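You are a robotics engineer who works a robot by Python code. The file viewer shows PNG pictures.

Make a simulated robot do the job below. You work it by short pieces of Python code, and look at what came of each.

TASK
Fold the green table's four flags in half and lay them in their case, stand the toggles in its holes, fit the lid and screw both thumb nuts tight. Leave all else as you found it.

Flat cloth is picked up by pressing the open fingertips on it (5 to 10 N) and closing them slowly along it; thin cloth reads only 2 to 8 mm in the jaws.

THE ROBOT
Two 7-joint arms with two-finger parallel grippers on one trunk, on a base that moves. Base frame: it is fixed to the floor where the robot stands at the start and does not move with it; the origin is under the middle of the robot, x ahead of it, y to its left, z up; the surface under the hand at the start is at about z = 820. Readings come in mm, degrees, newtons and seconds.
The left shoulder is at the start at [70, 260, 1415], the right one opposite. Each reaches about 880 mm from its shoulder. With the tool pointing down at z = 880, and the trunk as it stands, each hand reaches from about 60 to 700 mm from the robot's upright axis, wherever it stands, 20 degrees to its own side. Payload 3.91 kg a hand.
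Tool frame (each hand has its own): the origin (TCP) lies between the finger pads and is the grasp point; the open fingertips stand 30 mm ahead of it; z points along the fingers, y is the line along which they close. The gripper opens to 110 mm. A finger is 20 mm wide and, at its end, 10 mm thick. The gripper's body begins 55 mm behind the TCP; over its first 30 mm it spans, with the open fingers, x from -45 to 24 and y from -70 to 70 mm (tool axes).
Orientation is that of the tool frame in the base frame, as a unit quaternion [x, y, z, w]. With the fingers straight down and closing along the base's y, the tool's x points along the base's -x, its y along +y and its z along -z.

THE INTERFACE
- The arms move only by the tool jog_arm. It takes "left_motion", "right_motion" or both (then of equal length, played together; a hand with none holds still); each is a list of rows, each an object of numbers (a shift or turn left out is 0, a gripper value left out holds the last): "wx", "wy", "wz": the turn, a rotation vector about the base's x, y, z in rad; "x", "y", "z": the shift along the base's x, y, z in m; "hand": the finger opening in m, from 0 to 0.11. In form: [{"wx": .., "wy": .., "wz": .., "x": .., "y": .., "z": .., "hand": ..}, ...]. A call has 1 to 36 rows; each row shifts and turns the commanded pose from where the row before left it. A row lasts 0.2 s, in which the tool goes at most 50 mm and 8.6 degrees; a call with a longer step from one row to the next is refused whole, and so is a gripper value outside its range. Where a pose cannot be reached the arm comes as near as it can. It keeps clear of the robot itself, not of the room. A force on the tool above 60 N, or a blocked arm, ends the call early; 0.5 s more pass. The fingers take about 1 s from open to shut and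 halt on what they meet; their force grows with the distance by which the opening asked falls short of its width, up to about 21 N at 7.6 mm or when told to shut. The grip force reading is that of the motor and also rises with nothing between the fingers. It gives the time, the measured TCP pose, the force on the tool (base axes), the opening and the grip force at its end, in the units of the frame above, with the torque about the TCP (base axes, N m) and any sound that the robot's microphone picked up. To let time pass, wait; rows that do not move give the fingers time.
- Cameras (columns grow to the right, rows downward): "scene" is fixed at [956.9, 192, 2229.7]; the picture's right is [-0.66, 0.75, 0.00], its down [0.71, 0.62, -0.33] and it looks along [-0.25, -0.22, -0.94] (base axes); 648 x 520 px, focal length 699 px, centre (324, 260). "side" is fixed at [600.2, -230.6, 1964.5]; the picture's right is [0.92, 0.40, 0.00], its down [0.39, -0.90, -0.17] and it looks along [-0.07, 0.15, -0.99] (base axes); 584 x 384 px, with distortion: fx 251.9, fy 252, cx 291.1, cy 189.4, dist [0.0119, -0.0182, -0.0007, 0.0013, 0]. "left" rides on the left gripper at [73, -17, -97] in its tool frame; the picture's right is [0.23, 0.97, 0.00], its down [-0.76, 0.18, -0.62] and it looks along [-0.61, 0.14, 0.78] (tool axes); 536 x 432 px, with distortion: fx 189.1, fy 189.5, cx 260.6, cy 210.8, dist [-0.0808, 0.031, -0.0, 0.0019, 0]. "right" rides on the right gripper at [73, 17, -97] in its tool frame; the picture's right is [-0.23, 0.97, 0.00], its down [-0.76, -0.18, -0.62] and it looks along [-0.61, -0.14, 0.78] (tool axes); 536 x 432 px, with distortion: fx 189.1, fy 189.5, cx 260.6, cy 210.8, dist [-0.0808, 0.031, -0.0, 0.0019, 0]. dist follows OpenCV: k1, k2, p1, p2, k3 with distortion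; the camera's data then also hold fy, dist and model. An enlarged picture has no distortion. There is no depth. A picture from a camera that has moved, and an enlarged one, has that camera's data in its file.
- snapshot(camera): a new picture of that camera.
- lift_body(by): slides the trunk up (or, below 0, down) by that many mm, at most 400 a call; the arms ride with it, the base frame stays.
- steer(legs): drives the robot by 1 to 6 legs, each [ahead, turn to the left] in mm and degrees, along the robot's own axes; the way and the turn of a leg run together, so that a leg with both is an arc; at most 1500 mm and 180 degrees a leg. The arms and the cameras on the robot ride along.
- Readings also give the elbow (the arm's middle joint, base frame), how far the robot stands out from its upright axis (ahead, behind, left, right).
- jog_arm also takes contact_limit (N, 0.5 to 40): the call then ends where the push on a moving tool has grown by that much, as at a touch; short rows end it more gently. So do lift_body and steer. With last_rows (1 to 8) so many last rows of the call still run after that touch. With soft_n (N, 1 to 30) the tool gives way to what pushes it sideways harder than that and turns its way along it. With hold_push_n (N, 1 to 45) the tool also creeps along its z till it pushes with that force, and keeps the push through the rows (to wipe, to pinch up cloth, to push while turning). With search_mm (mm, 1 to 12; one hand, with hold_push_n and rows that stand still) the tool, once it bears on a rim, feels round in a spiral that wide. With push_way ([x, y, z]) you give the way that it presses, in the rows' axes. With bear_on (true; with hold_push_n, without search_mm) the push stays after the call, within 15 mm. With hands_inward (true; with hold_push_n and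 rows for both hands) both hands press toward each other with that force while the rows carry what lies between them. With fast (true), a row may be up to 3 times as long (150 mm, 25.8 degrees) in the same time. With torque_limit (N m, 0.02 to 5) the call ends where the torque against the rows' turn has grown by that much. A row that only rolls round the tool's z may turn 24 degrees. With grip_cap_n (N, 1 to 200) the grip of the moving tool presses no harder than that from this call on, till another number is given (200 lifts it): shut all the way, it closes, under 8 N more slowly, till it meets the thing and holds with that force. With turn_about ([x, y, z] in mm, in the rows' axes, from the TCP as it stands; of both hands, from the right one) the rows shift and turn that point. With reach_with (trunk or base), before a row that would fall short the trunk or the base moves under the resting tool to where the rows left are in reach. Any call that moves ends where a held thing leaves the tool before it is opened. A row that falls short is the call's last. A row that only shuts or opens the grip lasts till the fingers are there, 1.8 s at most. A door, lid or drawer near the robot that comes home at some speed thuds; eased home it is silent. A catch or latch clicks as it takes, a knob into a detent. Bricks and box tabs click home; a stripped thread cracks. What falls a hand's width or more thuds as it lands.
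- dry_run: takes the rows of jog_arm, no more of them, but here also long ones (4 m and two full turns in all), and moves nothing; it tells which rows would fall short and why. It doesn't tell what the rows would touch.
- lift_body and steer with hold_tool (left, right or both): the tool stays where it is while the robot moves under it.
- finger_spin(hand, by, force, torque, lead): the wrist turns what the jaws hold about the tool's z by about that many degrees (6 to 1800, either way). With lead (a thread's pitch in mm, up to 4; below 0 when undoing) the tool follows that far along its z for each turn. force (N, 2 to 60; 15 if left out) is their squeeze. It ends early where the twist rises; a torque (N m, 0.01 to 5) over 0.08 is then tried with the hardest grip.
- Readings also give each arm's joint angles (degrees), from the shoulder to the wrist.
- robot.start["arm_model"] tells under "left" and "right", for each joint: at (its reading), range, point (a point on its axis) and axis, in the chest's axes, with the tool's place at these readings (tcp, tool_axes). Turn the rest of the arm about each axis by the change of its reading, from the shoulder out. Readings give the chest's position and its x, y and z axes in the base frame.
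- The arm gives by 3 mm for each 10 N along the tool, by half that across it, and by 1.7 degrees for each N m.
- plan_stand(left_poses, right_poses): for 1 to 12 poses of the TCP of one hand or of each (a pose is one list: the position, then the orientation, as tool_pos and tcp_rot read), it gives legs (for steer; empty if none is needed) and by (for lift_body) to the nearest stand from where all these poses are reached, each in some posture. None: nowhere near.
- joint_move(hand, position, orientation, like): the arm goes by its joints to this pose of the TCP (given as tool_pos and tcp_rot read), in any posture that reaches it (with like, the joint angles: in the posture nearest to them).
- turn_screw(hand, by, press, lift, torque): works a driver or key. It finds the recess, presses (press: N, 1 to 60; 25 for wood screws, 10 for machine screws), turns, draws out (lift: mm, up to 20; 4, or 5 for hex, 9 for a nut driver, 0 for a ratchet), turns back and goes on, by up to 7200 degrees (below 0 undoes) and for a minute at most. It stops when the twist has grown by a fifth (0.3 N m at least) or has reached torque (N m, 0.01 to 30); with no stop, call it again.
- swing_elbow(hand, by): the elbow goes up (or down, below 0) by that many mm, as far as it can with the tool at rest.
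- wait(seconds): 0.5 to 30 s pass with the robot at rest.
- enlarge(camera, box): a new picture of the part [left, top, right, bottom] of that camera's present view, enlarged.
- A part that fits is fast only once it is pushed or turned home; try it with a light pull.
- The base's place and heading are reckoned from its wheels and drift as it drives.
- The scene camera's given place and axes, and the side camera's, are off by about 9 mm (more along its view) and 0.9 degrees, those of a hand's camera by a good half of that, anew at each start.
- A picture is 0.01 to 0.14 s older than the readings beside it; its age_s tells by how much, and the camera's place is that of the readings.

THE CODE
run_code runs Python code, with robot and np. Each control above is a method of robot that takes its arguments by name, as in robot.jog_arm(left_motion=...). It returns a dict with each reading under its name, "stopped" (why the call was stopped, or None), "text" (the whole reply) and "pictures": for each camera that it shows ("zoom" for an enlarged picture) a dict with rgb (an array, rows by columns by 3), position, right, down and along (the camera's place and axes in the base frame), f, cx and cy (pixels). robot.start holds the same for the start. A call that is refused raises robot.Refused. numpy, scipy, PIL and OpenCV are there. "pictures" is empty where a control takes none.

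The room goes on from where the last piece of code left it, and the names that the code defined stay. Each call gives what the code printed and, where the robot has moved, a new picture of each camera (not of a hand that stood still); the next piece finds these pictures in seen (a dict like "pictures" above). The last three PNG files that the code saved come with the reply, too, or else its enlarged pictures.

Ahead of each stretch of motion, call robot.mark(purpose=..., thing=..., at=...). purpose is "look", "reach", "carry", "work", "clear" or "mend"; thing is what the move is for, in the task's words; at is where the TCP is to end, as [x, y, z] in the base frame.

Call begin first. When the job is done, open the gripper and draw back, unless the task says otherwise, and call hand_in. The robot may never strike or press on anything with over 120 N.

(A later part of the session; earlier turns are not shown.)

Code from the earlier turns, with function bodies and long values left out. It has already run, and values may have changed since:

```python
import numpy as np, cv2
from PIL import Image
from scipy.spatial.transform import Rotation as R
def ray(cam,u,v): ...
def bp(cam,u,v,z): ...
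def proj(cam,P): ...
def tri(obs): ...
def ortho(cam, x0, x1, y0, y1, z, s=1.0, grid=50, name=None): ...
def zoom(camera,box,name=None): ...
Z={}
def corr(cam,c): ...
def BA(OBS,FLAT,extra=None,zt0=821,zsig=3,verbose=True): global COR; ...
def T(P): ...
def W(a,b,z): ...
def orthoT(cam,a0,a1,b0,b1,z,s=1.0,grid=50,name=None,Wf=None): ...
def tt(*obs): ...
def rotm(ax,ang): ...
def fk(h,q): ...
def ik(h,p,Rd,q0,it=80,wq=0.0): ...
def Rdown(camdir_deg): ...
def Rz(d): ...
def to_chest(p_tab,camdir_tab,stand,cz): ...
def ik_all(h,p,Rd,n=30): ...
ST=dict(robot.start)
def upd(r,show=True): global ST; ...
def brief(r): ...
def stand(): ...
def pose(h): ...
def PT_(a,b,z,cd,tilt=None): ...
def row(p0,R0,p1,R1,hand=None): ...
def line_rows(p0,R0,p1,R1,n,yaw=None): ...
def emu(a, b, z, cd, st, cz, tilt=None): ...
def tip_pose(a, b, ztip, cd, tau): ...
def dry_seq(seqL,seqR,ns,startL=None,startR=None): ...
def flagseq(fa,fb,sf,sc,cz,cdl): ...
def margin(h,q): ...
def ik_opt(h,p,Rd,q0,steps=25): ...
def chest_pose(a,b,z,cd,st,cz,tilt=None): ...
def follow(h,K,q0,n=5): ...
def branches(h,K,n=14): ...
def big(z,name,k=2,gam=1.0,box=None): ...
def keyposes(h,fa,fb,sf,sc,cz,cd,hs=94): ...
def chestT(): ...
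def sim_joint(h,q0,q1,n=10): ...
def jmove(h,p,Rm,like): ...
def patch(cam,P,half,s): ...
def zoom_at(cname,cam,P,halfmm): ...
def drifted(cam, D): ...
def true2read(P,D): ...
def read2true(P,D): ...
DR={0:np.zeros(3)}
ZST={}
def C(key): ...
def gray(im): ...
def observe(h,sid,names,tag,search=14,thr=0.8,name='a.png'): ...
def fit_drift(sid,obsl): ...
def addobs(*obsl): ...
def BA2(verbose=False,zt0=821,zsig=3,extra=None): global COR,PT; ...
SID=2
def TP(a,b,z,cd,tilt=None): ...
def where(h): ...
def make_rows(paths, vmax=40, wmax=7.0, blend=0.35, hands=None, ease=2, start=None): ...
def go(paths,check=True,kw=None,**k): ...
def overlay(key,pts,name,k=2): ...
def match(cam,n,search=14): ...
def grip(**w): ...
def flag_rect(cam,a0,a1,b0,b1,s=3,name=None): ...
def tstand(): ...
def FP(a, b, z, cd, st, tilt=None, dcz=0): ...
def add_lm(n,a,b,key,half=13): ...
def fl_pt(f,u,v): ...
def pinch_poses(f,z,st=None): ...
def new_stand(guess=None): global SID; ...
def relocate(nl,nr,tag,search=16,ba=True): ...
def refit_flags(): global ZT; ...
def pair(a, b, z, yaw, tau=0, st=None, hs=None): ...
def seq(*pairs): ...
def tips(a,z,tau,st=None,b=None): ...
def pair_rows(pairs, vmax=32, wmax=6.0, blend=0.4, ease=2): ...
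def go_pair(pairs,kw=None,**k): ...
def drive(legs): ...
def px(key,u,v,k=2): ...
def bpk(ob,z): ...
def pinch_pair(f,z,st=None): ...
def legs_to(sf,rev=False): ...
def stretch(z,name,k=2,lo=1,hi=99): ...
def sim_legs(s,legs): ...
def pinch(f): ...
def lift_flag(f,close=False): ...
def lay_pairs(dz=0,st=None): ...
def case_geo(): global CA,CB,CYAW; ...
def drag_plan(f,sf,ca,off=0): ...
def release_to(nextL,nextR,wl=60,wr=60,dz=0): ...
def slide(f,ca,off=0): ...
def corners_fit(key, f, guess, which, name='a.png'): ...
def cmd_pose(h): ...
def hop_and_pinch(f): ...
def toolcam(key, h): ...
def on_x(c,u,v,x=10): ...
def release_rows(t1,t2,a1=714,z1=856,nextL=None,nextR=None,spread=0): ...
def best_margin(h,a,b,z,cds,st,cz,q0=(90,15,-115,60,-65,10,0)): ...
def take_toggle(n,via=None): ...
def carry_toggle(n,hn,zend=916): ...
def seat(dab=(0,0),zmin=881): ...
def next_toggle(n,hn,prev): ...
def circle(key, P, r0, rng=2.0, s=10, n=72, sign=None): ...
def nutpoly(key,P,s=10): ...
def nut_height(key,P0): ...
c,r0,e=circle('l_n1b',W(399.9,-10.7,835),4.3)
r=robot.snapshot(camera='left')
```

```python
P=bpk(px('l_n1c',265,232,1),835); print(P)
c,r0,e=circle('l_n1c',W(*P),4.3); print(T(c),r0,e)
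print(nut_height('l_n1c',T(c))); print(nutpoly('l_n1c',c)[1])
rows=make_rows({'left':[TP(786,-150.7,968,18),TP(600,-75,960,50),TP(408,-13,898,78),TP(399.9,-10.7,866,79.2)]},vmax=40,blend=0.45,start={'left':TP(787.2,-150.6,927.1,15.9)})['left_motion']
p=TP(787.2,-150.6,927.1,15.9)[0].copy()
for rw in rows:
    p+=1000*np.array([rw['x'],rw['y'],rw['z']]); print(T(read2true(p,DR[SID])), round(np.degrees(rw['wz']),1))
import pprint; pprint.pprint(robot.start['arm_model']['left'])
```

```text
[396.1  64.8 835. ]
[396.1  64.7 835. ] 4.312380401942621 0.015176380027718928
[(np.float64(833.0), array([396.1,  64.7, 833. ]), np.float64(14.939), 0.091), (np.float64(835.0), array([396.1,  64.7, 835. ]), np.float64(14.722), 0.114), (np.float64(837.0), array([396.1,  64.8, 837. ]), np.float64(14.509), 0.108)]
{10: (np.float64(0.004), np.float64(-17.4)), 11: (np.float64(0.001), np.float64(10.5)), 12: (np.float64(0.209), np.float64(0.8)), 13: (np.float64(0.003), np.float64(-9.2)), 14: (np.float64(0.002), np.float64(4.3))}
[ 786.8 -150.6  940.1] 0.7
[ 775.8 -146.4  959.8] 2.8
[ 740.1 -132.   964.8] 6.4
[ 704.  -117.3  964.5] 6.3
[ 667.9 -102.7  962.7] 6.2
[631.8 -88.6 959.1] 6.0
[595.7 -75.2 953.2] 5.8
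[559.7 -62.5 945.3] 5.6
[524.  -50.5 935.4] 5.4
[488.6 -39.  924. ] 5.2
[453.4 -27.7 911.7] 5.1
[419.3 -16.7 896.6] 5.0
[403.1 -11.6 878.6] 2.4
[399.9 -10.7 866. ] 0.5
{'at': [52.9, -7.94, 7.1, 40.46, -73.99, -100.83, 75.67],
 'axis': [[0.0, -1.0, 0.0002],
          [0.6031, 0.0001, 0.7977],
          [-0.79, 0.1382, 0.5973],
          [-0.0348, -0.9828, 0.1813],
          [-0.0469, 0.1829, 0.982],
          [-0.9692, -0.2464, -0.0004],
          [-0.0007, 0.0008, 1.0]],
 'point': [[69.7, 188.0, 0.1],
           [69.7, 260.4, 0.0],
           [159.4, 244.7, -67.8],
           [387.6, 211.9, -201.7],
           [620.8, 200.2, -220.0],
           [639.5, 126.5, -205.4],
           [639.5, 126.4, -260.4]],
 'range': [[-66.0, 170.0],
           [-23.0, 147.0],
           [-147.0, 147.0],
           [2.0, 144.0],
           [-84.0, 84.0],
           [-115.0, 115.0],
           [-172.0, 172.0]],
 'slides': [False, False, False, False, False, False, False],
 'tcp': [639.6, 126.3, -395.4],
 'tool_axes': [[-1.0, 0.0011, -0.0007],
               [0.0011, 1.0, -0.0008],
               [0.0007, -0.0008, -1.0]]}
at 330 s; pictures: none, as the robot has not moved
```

```python
for cd in (75.8,45.8):
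    print(cd,dry_seq([TP(398,20,876,77),TP(396.1,64.7,872,cd),TP(396.1,64.7,854.5,cd),TP(410,68,890,cd),TP(600,150,965,cd),TP(785,210,962,90),TP(787.9,229,926,90)],None,[2,2,2,2,4,4,2]))
print(robot.plan_stand(left_poses=[list(map(float,TP(396.1,64.7,z,75.8)[0]))+list(map(float,R.from_matrix(TP(396.1,64.7,z,75.8)[1]).as_quat())) for z in (854.5,880)]+[list(map(float,TP(787.9,229,z,90)[0]))+list(map(float,R.from_matrix(TP(787.9,229,z,90)[1]).as_quat())) for z in (926,965)])['text'])
```

```text
75.8 left hand would fall short: row 4, 7, 8, 9 (row 4: joint 3, 4 at its end (1 is at the shoulder); short by 23.0 mm and 1.0 degrees; another posture of the arm reaches the last pose; with reach_with the robot looks for a place from which the rows are in reach)
45.8 left hand would fall short: row 4, 7, 8, 9 (row 4: joint 3, 4 at its end (1 is at the shoulder); short by 23.0 mm and 16.0 degrees; another posture of the arm reaches the last pose; with reach_with the robot looks for a place from which the rows are in reach)
legs: [[0.0, -56.3], [-270.4, 0.0], [0.0, 41.3]]
by: 0.0
at 330 s; pictures: scene, side
```

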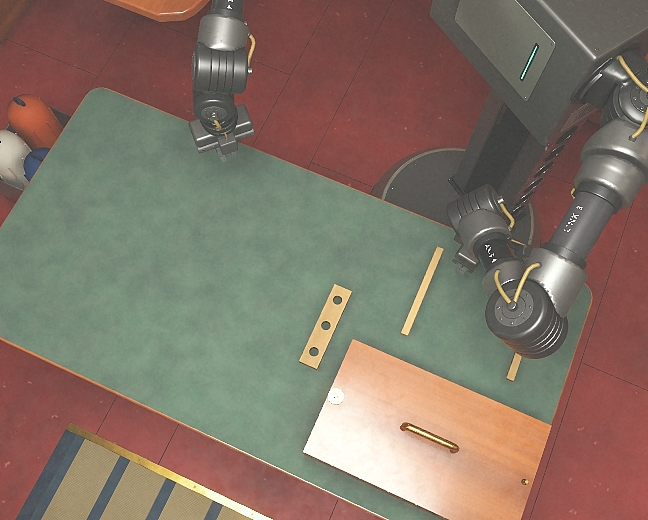

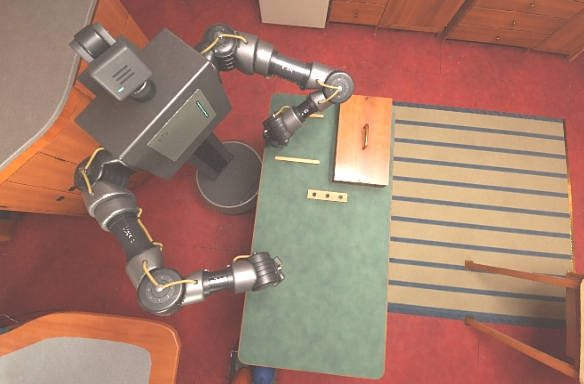

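```python
for H in (60,80,100):
    cd=75.8
    print(H,dry_seq([TP(397,55,905-H,77),TP(396.1,64.7,880-H,cd),TP(396.1,64.7,854.5-H,cd),TP(402,66,890-H,cd),TP(600,150,965-H,85),TP(785,210,962-H,90),TP(787.9,229,926-H,90),TP(787.9,229,926-H,-30)],None,[3,2,2,2,4,4,2,6]))
```

```text
60 every row is in reach
80 every row is in reach
100 every row is in reach
at 330 s; pictures: scene, side
```

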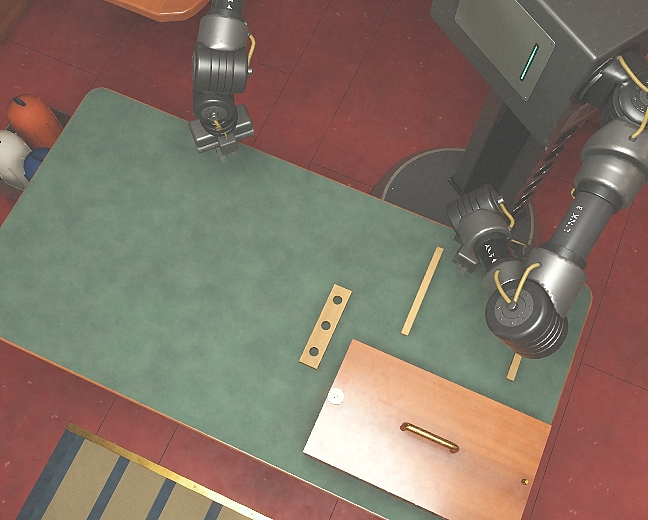

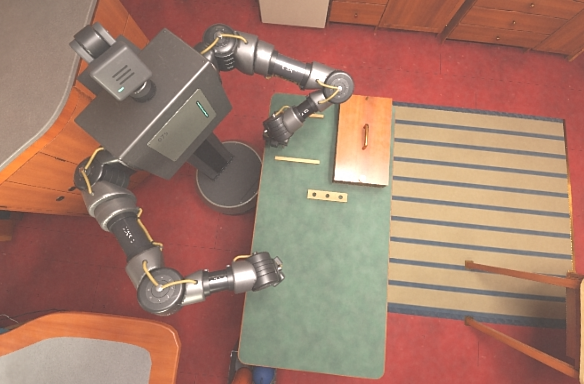

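```python
robot.mark(purpose='mend',thing='second thumb nut',at=[float(x) for x in TP(396.1,64.7,854.5,75.8)[0]])
r=upd(robot.lift_body(by=90)); print(where('left'))
r=go({'left':[TP(396.5,60,908,76),TP(396.1,64.7,878,75.8)]},vmax=20,blend=0.4)
Z['l_n1d']=zoom('left',[190,100,330,220]); ZST['l_n1d']=SID
c,r0,e=circle('l_n1d',W(396.1,64.7,835),4.3); print(T(c),r0,e); print(nutpoly('l_n1d',c)[1])
big(Z['l_n1d'],'a.png',1,1.0)
```

```text
t 331.7 stopped: None
  left T [397.6 -20.9 956. ] camdir 77.5 zT [0.003, -0.001, -1.0] F [-0.2 -0.4 -0.1] w 48.2 g 0.1 q [  80.7   29.1 -124.   139.6  -69.5  -34.4  128.7]
  right T [ 425.6 -548.3 1099.4] camdir -136.2 zT [0.001, -0.004, -1.0] F [ 0.1 -0.2  0.3] w 12.9 g 0.0 q [ 101.6   17.2 -115.3   78.1  -70.8   15.    73. ]
  stand [ 32.9 -49.5 -34.4] chest z 1368.3
(array([399.6, -10.4, 956. ]), 79.1, [0.003, -0.001, -1.0])
t 333.6 stopped: None
  left T [395.4  54.6 878.1] camdir 74.6 zT [0.003, 0.004, -1.0] F [ 0.2 -0.4 -0.3] w 48.2 g 0.0 q [  64.4   45.2 -123.8  131.1  -57.8  -46.7   96.5]
  right T [ 425.  -548.2 1100.1] camdir -136.2 zT [0.001, -0.004, -1.0] F [ 0.2 -0.2  0.3] w 12.9 g 0.1 q [ 101.7   17.2 -115.2   78.2  -70.9   15.1   73. ]
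  stand [ 32.9 -49.5 -34.4] chest z 1368.3
  true left (array([395.3,  65.1, 878.1]), 76.2, [0.002, 0.004, -1.0]) err [-0.9  0.2  0.1]
[396.5  64.4 835. ] 4.95523642968805 0.5372941911091105
{10: (np.float64(0.196), np.float64(-5.1)), 11: (np.float64(0.351), np.float64(16.1)), 12: (np.float64(0.235), np.float64(-11.5)), 13: (np.float64(0.241), np.float64(-3.1)), 14: (np.float64(0.358), np.float64(2.8))}
at 334 s; pictures: scene, right, left, side, a.png
```

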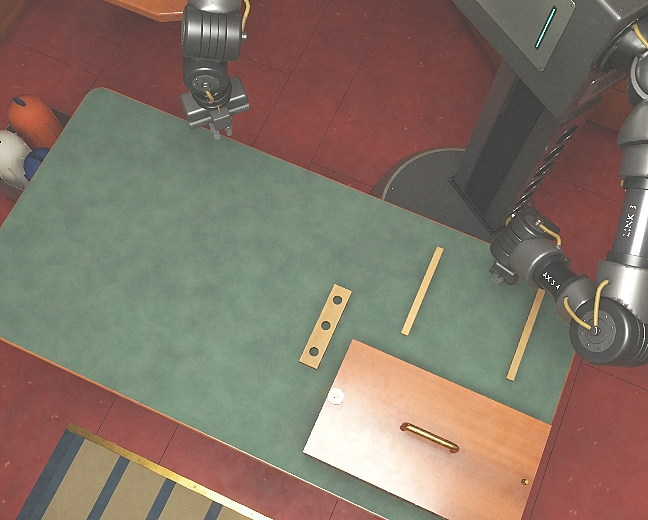

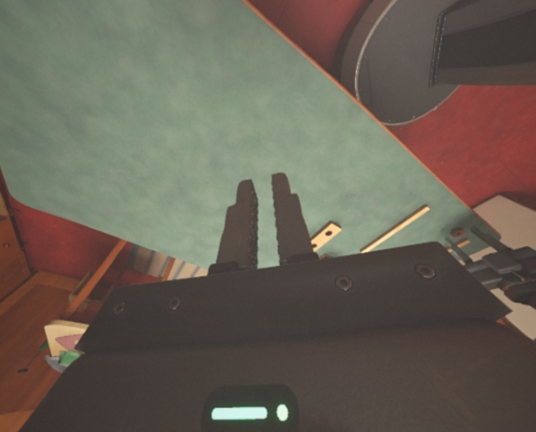

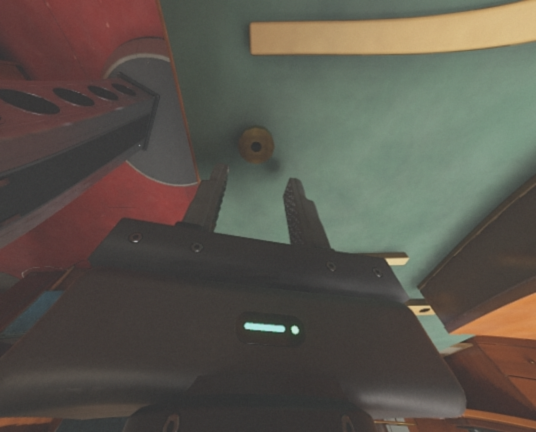

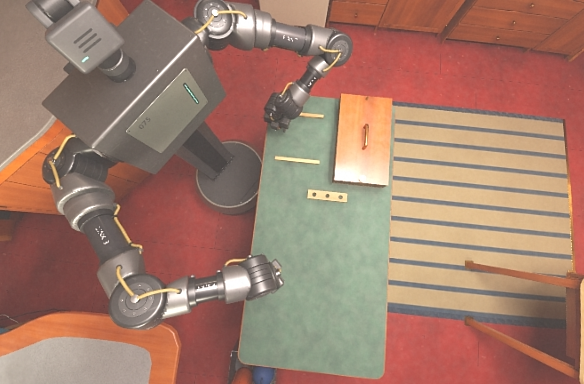

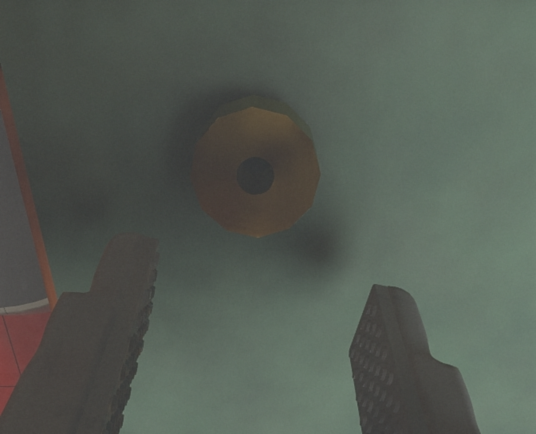

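```python
import time
P=bpk(px('l_n1d',255,175,1),835); print(P)
c,r0,e=circle('l_n1d',W(*P),4.3); print(T(c),r0,e)
print(nut_height('l_n1d',T(c))); print(nutpoly('l_n1d',c)[1])
for i in range(3):
    time.sleep(0.6)
    Z['l_n1e']=zoom('left',[190,100,330,220]); ZST['l_n1e']=SID
    c,r0,e=circle('l_n1e',c,4.3); print(i,T(c),r0,e)
big(Z['l_n1e'],'a.png',2,0.6)
Z['r_n1']=zoom('right',[425,200,536,300]); ZST['r_n1']=SID; big(Z['r_n1'],'b.png',2,0.7)
Z['sd_n1']=zoom('side',[250,85,340,150]); big(Z['sd_n1'],'c.png',2,0.8)
```

```text
[394.5  89.  835. ]
[394.5  88.8 835. ] 4.330445932716314 0.030152184879096655
[(np.float64(833.0), array([394.5,  88.1, 833. ]), np.float64(14.849), 0.105), (np.float64(835.0), array([394.5,  88.8, 835. ]), np.float64(14.65), 0.103), (np.float64(837.0), array([394.6,  89.5, 837. ]), np.float64(14.467), 0.12)]
{10: (np.float64(0.156), np.float64(9.9)), 11: (np.float64(0.096), np.float64(14.8)), 12: (np.float64(0.162), np.float64(1.2)), 13: (np.float64(0.117), np.float64(-10.7)), 14: (np.float64(0.107), np.float64(-4.3))}
0 [394.5  88.8 835. ] 4.3124603813887425 0.035953958654783236
1 [394.5  88.8 835. ] 4.320148081965285 0.02967337810437387
2 [394.5  88.8 835. ] 4.306767773936285 0.04262896531598326
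at 334 s; pictures: a.png, b.png, c.png
```

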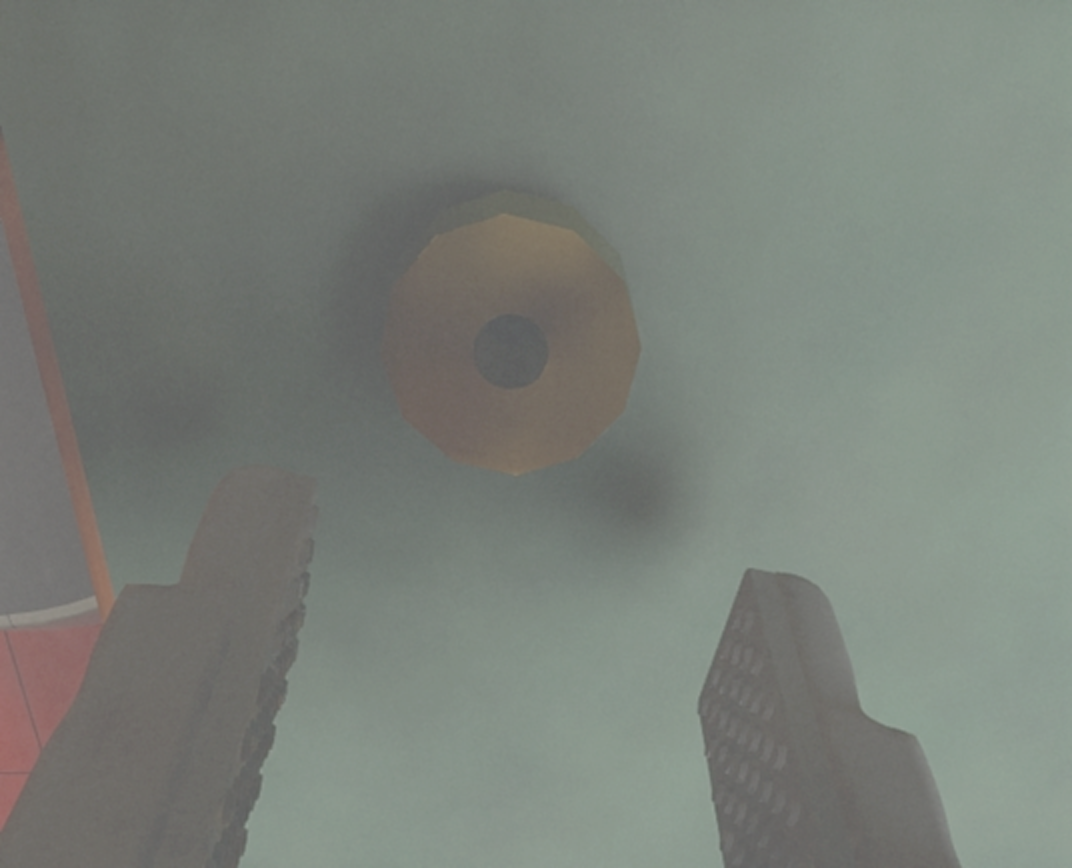

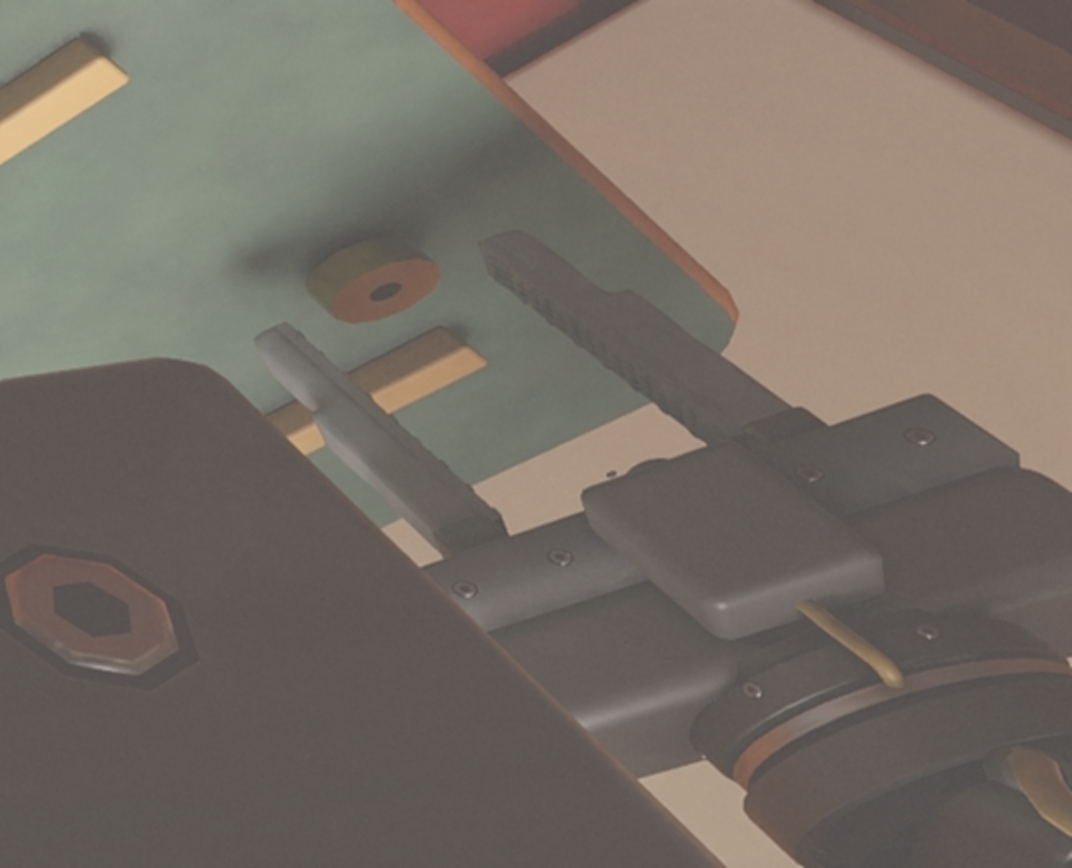

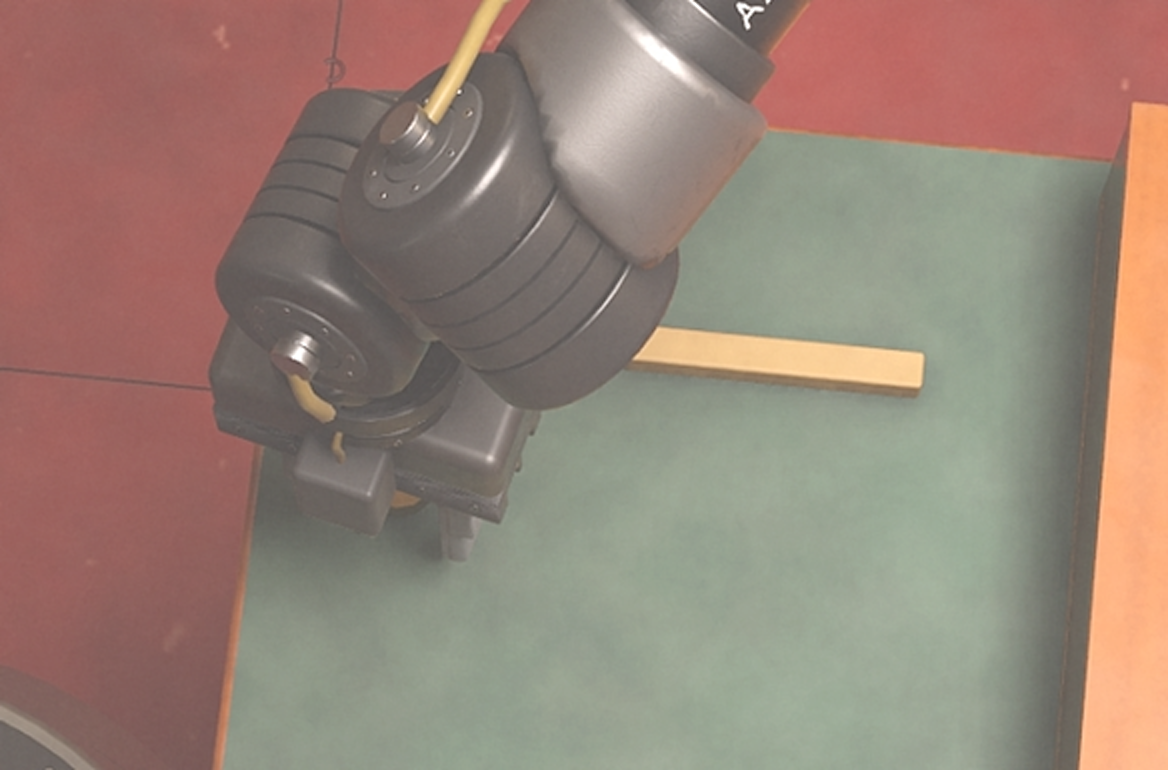

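```python
robot.mark(purpose='mend',thing='second thumb nut',at=[float(x) for x in TP(394.5,88.8,854.5,76)[0]])
r=go({'left':[TP(394.5,88.8,873,76),TP(394.5,88.8,854.5,76)]},vmax=12,blend=0.45,ease=1,kw=dict(contact_limit=5))
Z['l_n1f']=zoom('left',[190,100,330,220]); ZST['l_n1f']=SID
c,r0,e=circle('l_n1f',W(394.5,88.8,835),4.3); print(T(c),r0,e)
big(Z['l_n1f'],'a.png',1,0.7)
```

```text
t 335.6 stopped: None
  left T [396.3  78.3 855. ] camdir 74.0 zT [-0.004, -0.0, -1.0] F [-0.1 -0.3  0.3] w 48.2 g 0.0 q [  59.9   50.7 -123.8  127.4  -48.4  -47.4   82.3]
  right T [ 425.  -548.  1100.3] camdir -136.2 zT [0.001, -0.004, -1.0] F [-0.  -0.1  0.5] w 12.9 g 0.0 q [ 101.6   17.2 -115.2   78.1  -70.8   15.    73. ]
  stand [ 32.9 -49.5 -34.4] chest z 1368.7
  true left (array([395.4,  88.8, 855. ]), 75.6, [-0.004, -0.0, -1.0]) err [0.9 0.3 0.5]
[394.6  87.9 835. ] 4.333131278644615 0.019778177925135143
at 336 s; pictures: scene, left, side, a.png
```

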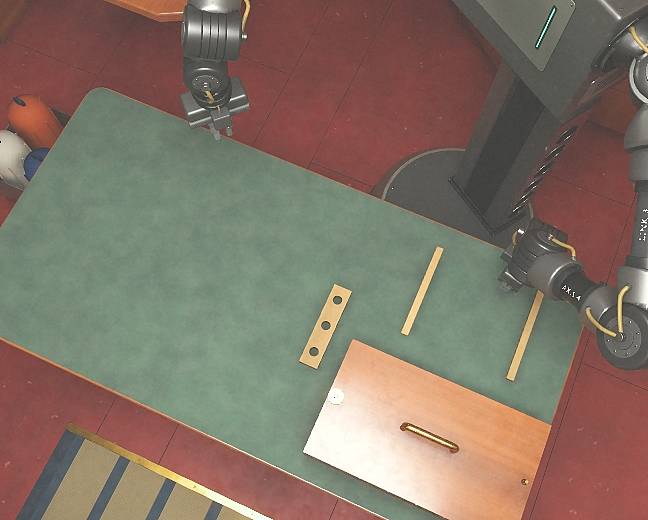

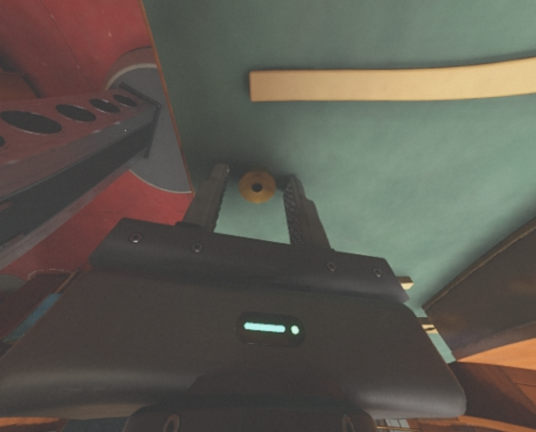

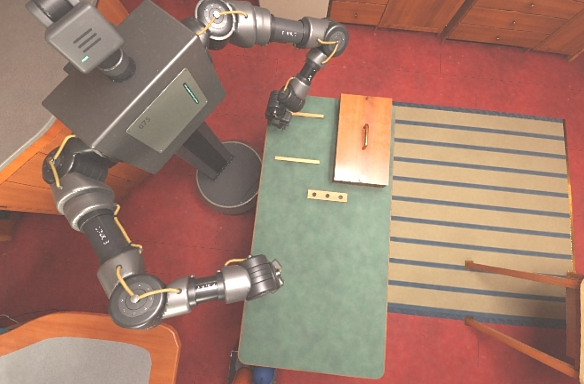

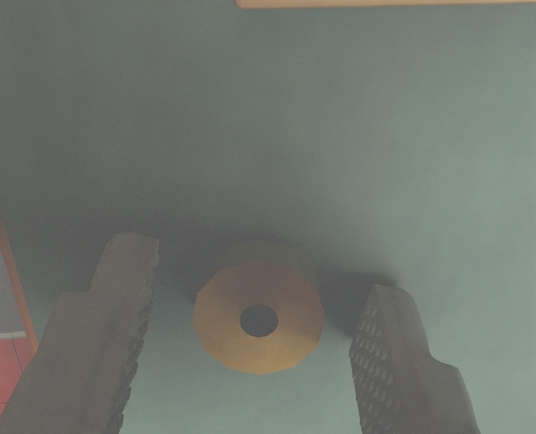

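```python
r=grip(left=0)
Z['l_n1g']=zoom('left',[190,100,330,220]); ZST['l_n1g']=SID
c,r0,e=circle('l_n1g',W(395.4,88.3,835),4.3); print(T(c),r0,e,where('left'))
if 24<ST['left_width']<32:
    robot.mark(purpose='carry',thing='second thumb nut',at=[float(x) for x in TP(787.9,229,932,30)[0]])
    r=go({'left':[TP(402,90,895,75),TP(590,155,968,55),TP(772,221,962,30)]},vmax=34,blend=0.45)
    Z['l_sL1']=zoom('left',[190,100,330,220]); ZST['l_sL1']=SID
    big(Z['l_sL1'],'a.png',2,0.9)
```

```text
t 336.8 stopped: None
  left T [396.2  77.7 854.8] camdir 74.0 zT [-0.006, -0.001, -1.0] F [ 0.1 -0.   1. ] w 27.3 g 21.0 q [  59.9   50.6 -123.7  127.3  -48.4  -47.4   82.2]
  right T [ 425.1 -548.  1100.3] camdir -136.2 zT [0.001, -0.004, -1.0] F [ 0.1 -0.1  0.3] w 12.9 g 0.0 q [ 101.6   17.2 -115.2   78.1  -70.8   15.    73. ]
  stand [ 32.9 -49.5 -34.4] chest z 1368.7
[394.5  87.5 835. ] 4.339924395327253 0.015116245931653172 (array([395.4,  88.2, 854.8]), 75.6, [-0.006, -0.001, -1.0])
t 340.2 stopped: None
  left T [776.7 199.9 962. ] camdir 28.4 zT [-0.002, -0.002, -1.0] F [-0.5 -0.3 -0.7] w 27.3 g 20.6 q [  86.9   62.4 -121.2   65.9  -57.9   12.   -19.9]
  right T [ 425.2 -548.1 1100.1] camdir -136.2 zT [0.001, -0.004, -1.0] F [ 0.1 -0.   0.5] w 12.9 g 0.1 q [ 101.6   17.2 -115.3   78.1  -70.8   15.    73. ]
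  stand [ 32.9 -49.5 -34.4] chest z 1369.3
  true left (array([772.4, 221. , 962. ]), 30.0, [-0.002, -0.002, -1.0]) err [0.3 0.1 0. ]
at 340 s; pictures: scene, left, side, a.png
```

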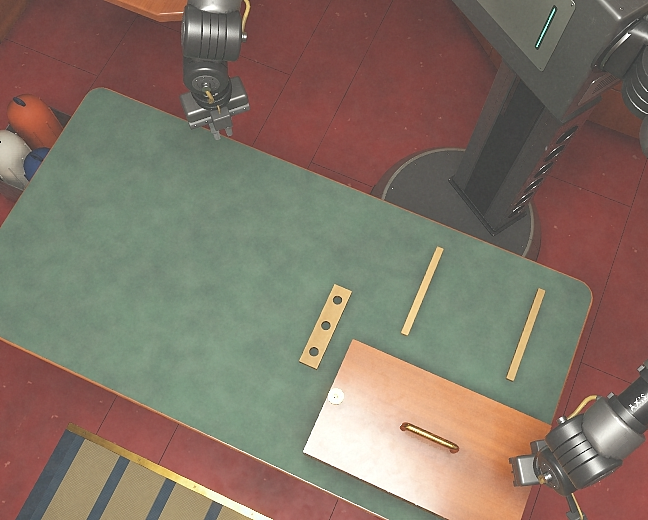

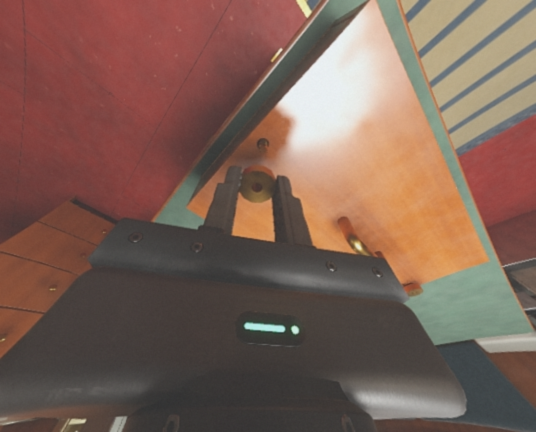

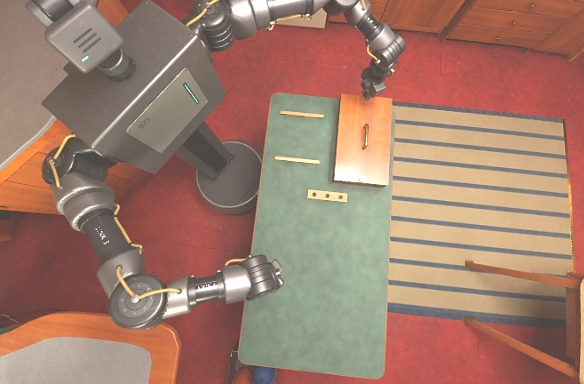

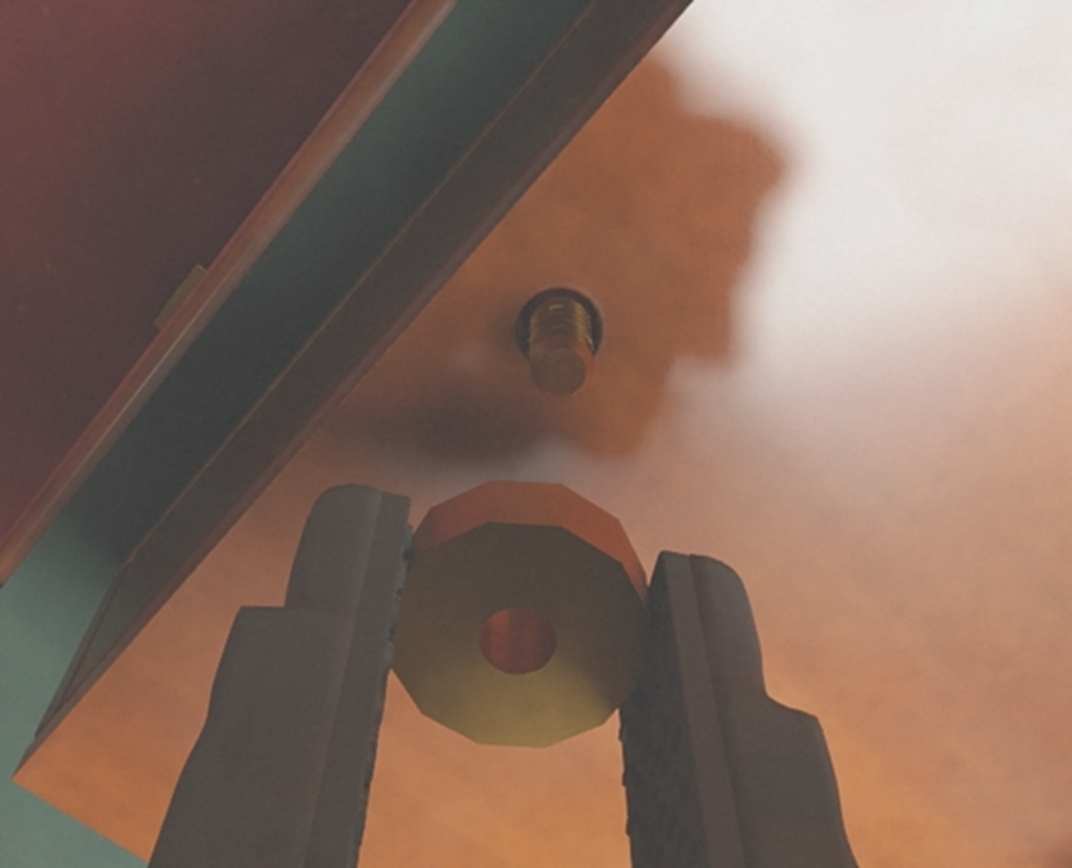

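```python
Z['l_sL2']=zoom('left',[235,125,295,175]); ZST['l_sL2']=SID
w=where('left'); print(w)
cn,r0,e=circle('l_sL1',W(w[0][0]-0.7,w[0][1]+0.2,w[0][2]-19.4),4.3); print('nut hole',T(cn),r0,e)
P=bpk(px('l_sL1',561,371),909.7); print(P)
s,r0,e=circle('l_sL2',W(*P),3.0,rng=0.7); print(T(s),r0,e)
h,r0,e=circle('l_sL2',W(*bpk(px('l_sL1',559,331),892.5)),5.8,rng=1); print('hole',T(h),r0,e)
overlay('l_sL2',[(W(787.9,229,909.7),(255,0,0)),(W(787.9,229,892.5),(0,255,0)),(s,(0,0,255))],'a.png')
Z['l_gap2']=zoom('left',[392,270,436,306]); ZST['l_gap2']=SID; big(Z['l_gap2'],'b.png',2,0.8)
Z['sd_gap']=zoom('side',[345,165,385,195]); big(Z['sd_gap'],'c.png',1,1)
```

```text
(array([772.4, 221. , 962. ]), 30.0, [-0.002, -0.002, -1.0])
nut hole [771.4 221.2 942.6] 4.331394190834968 0.02537764805112719
[788.4 229.7 909.7]
[788.3 229.6 909.7] 2.999854109498474 0.04974820345223052
hole [787.5 228.9 892.5] 5.81048135491841 0.05660711370966798
at 340 s; pictures: a.png, b.png, c.png
```

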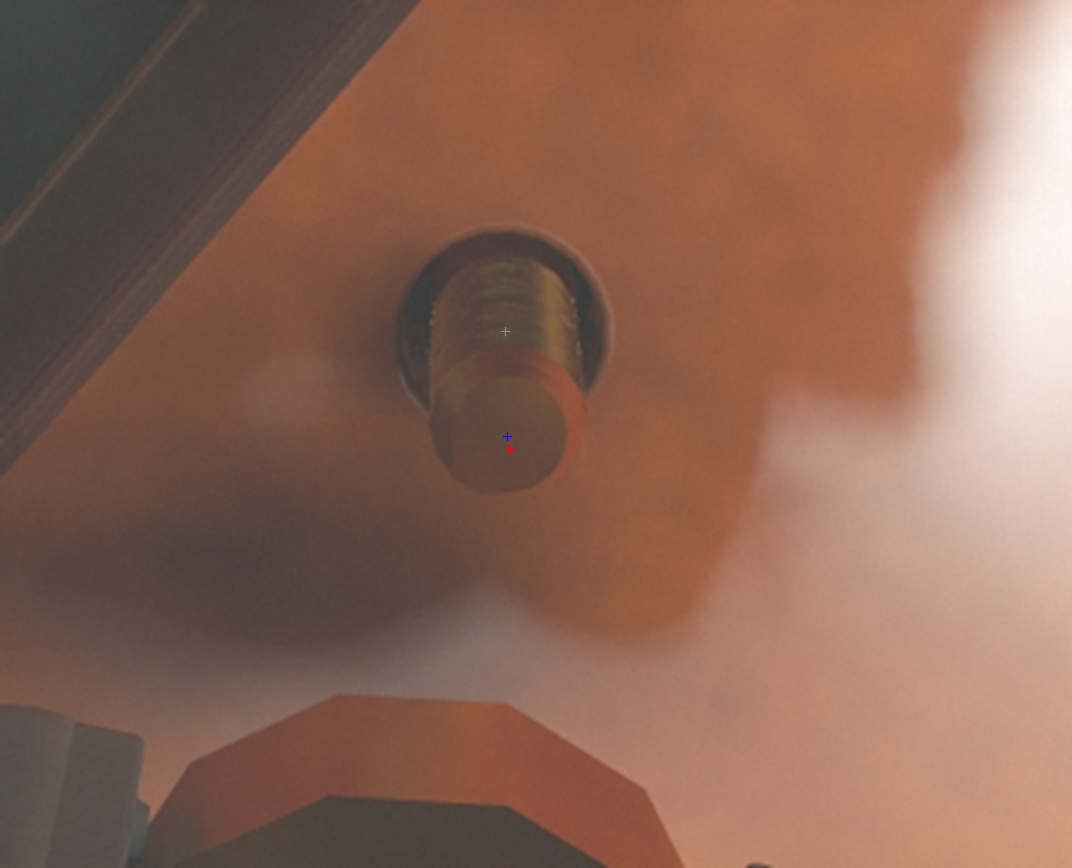

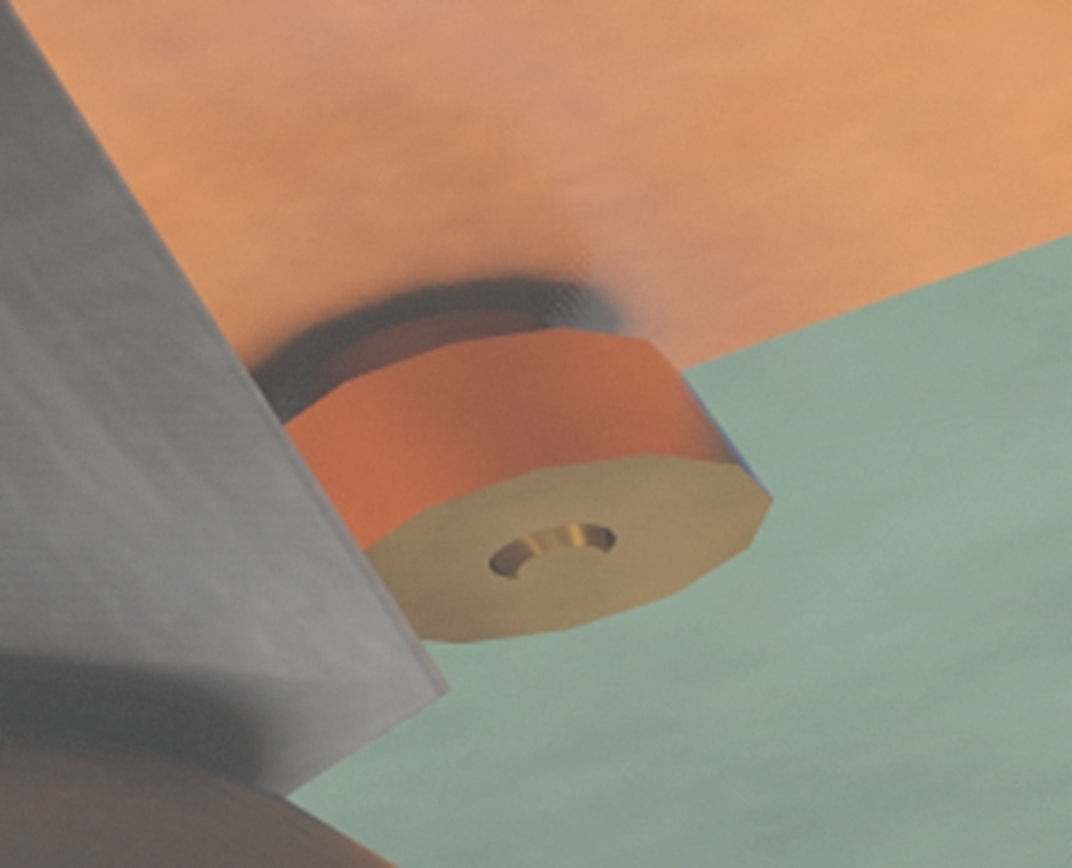

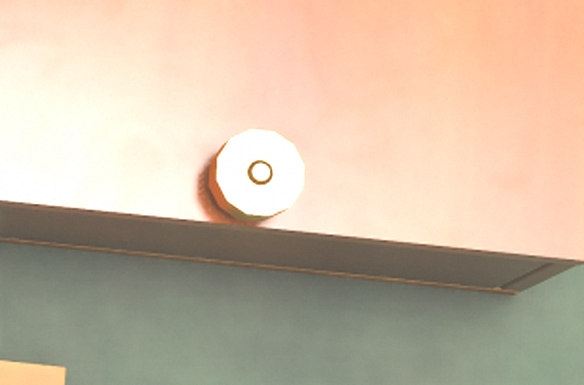

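```python
tx,ty=789.3,229.4
r=go({'left':[TP(tx,ty,955,30),TP(tx,ty,949,30)]},vmax=10,blend=0.4,ease=1)
w=where('left')[0]
d=(tx-w[0],ty-w[1]); print(d)
dv=Rz(-DR[SID][2])@W(d[0],d[1],0)/1000
rows=[{'z':-0.003} for i in range(5)]+[{'z':-0.0012} for i in range(6)]; rows[0].update(x=float(dv[0]),y=float(dv[1]))
r=upd(robot.jog_arm(left_motion=rows,contact_limit=3)); print(where('left')); print(r['text'][:700])
Z['l_sL3']=zoom('left',[190,100,330,220]); ZST['l_sL3']=SID
big(Z['l_sL3'],'a.png',2,0.8)
```

```text
t 341.3 stopped: None
  left T [792.7 208.2 948.7] camdir 28.5 zT [0.004, 0.0, -1.0] F [-0.1 -0.3 -0.6] w 27.3 g 21.5 q [  84.    59.5 -121.8   58.4  -55.7   15.5  -22.6]
  right T [ 425.1 -547.9 1100.3] camdir -136.2 zT [0.001, -0.004, -1.0] F [0.1 0.1 0.5] w 12.9 g 0.0 q [ 101.6   17.2 -115.3   78.1  -70.8   15.    73. ]
  stand [ 32.9 -49.5 -34.4] chest z 1369.3
  true left (array([788.1, 229.7, 948.7]), 30.1, [0.004, 0.001, -1.0]) err [-1.3 -0.  -0.3]
(np.float64(1.2328956244342635), np.float64(-0.33291080524386985))
t 342.6 stopped: stopped in row 4 (left hand): the force on the tool changed by as much as was asked; the commanded pose now lies on the row's line, as far along as the tool got
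  left T [794.9 208.2 944.2] camdir 28.5 zT [0.004, -0.002, -1.0] F [ 0.1 -0.3 -0.1] w 27.3 g 20.7 q [  83.1   58.9 -121.7   57.1  -55.2   16.1  -22.8]
  right T [ 425.5 -547.7 1100.1] camdir -136.2 zT [0.001, -0.004, -1.0] F [ 0.1 -0.2  0.2] w 12.9 g 0.1 q [ 101.6   17.2 -115.3   78.1  -70.8   15.    73. ]
  stand [ 32.9 -49.5 -34.4] chest z 1369.2
(array([790.3, 229.7, 944.2]), 30.1, [0.004, -0.001, -1.0])
t: 342.6
left_tool_pos: [698.6, 432.7, 944.2]
left_tcp_rot: [0.922, 0.388, 0.002, 0.001]
left_ft_force: [0.2, -0.3, -0.1]
left_moment: [0.04, 0.03, 0.0]
left_width: 27.3
left_grasp_force: 20.7
left_joint angles: [83.1, 58.9, -121.7, 57.1, -55.2, 16.1, -22.8]
left_elbow: [487.0, 420.0, 1327.0]
right_tool_pos: [567.7, -398.4, 1100.1]
right_tcp_rot: [-0.507, 0.862, -0.002, 0.0]
right_ft_force: [0.2, -0.2, 0.2]
right_moment: [0.04, 0.04, 0.0]
right_width: 12.9
right_grasp_force: 0.1
right_joint angles: [101.6, 17.2, -115.3, 78.1, -70.8, 15.0, 73.0]
right_elbow: [360.0, -500.0, 1431.0]
left joints allow a turn about the tool's z of: [160.0, -220.0]
trunk travel left (down, up): [-879.0, 61.0]
rob
at 343 s; pictures: scene, left, side, a.png
```

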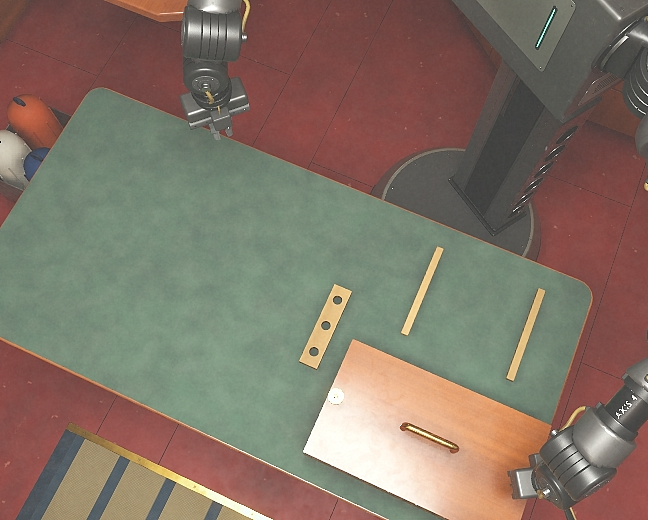

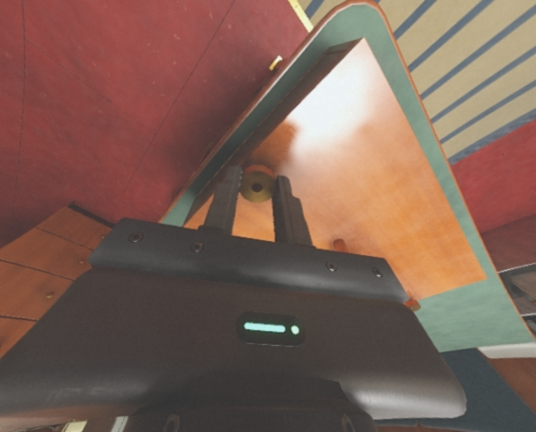

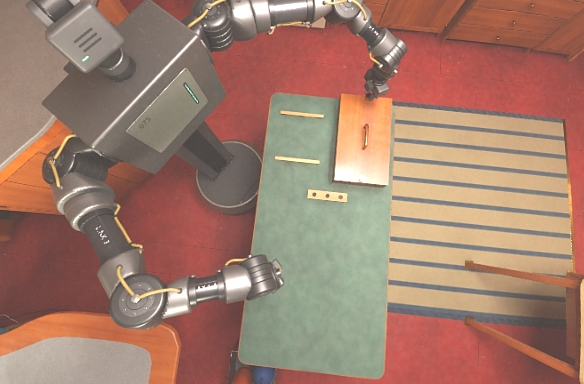

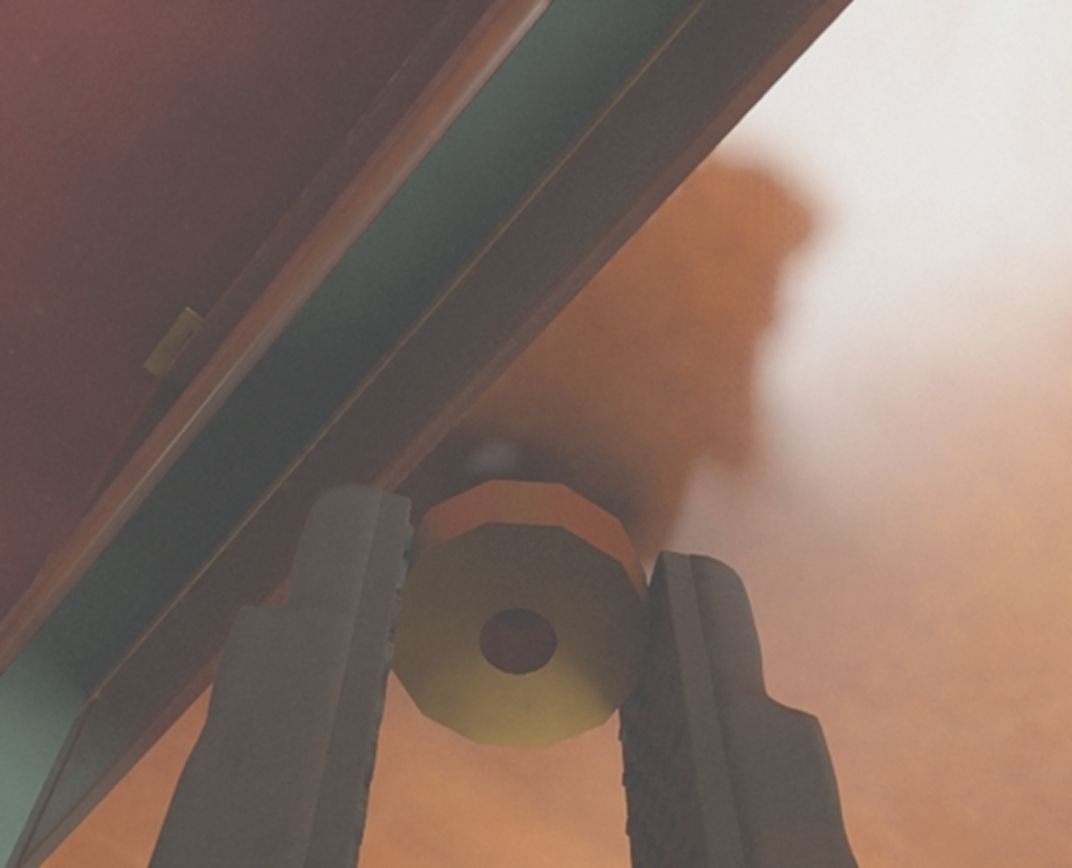

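```python
dv=Rz(-DR[SID][2])@W(-1.4,-0.2,0)/1000
rows=[{'x':float(dv[0]),'y':float(dv[1]),'z':0.0},{'z':-0.001}]+[{'z':-0.002} for i in range(4)]+[{'z':-0.0012} for i in range(7)]
r=upd(robot.jog_arm(left_motion=rows,contact_limit=4)); print(where('left')); print(r['text'][:300])
Z['l_sL4']=zoom('left',[190,100,330,220]); ZST['l_sL4']=SID
big(Z['l_sL4'],'a.png',2,0.8)
```

```text
t 345.1 stopped: stopped in row 10 (left hand): the force on the tool changed by as much as was asked; the commanded pose now lies on the row's line, as far along as the tool got
  left T [793.  207.8 932. ] camdir 28.5 zT [0.004, 0.0, -1.0] F [-0.9 -0.8 -2. ] w 27.2 g 20.8 q [  81.1   58.3 -121.4   56.   -53.7   16.3  -22.6]
  right T [ 425.2 -547.9 1100.2] camdir -136.2 zT [0.001, -0.004, -1.0] F [ 0.  -0.2  0.5] w 12.9 g 0.0 q [ 101.6   17.2 -115.3   78.1  -70.8   15.    73. ]
  stand [ 32.9 -49.5 -34.4] chest z 1369.2
(array([788.4, 229.3, 932. ]), 30.1, [0.004, 0.001, -1.0])
t: 345.1
left_tool_pos: [696.8, 431.8, 932.0]
left_tcp_rot: [0.922, 0.388, 0.002, 0.0]
left_ft_force: [-0.6, -1.0, -2.0]
left_moment: [0.02, 0.06, -0.01]
left_width: 27.2
left_grasp_force: 20.8
left_joint angles: [81.1, 58.3, -121.4, 56.0, -53.7, 16.3, -22.6]
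left_elbow: [488.0, 417.0, 1319.0]
right
at 345 s; pictures: scene, left, side, a.png
```

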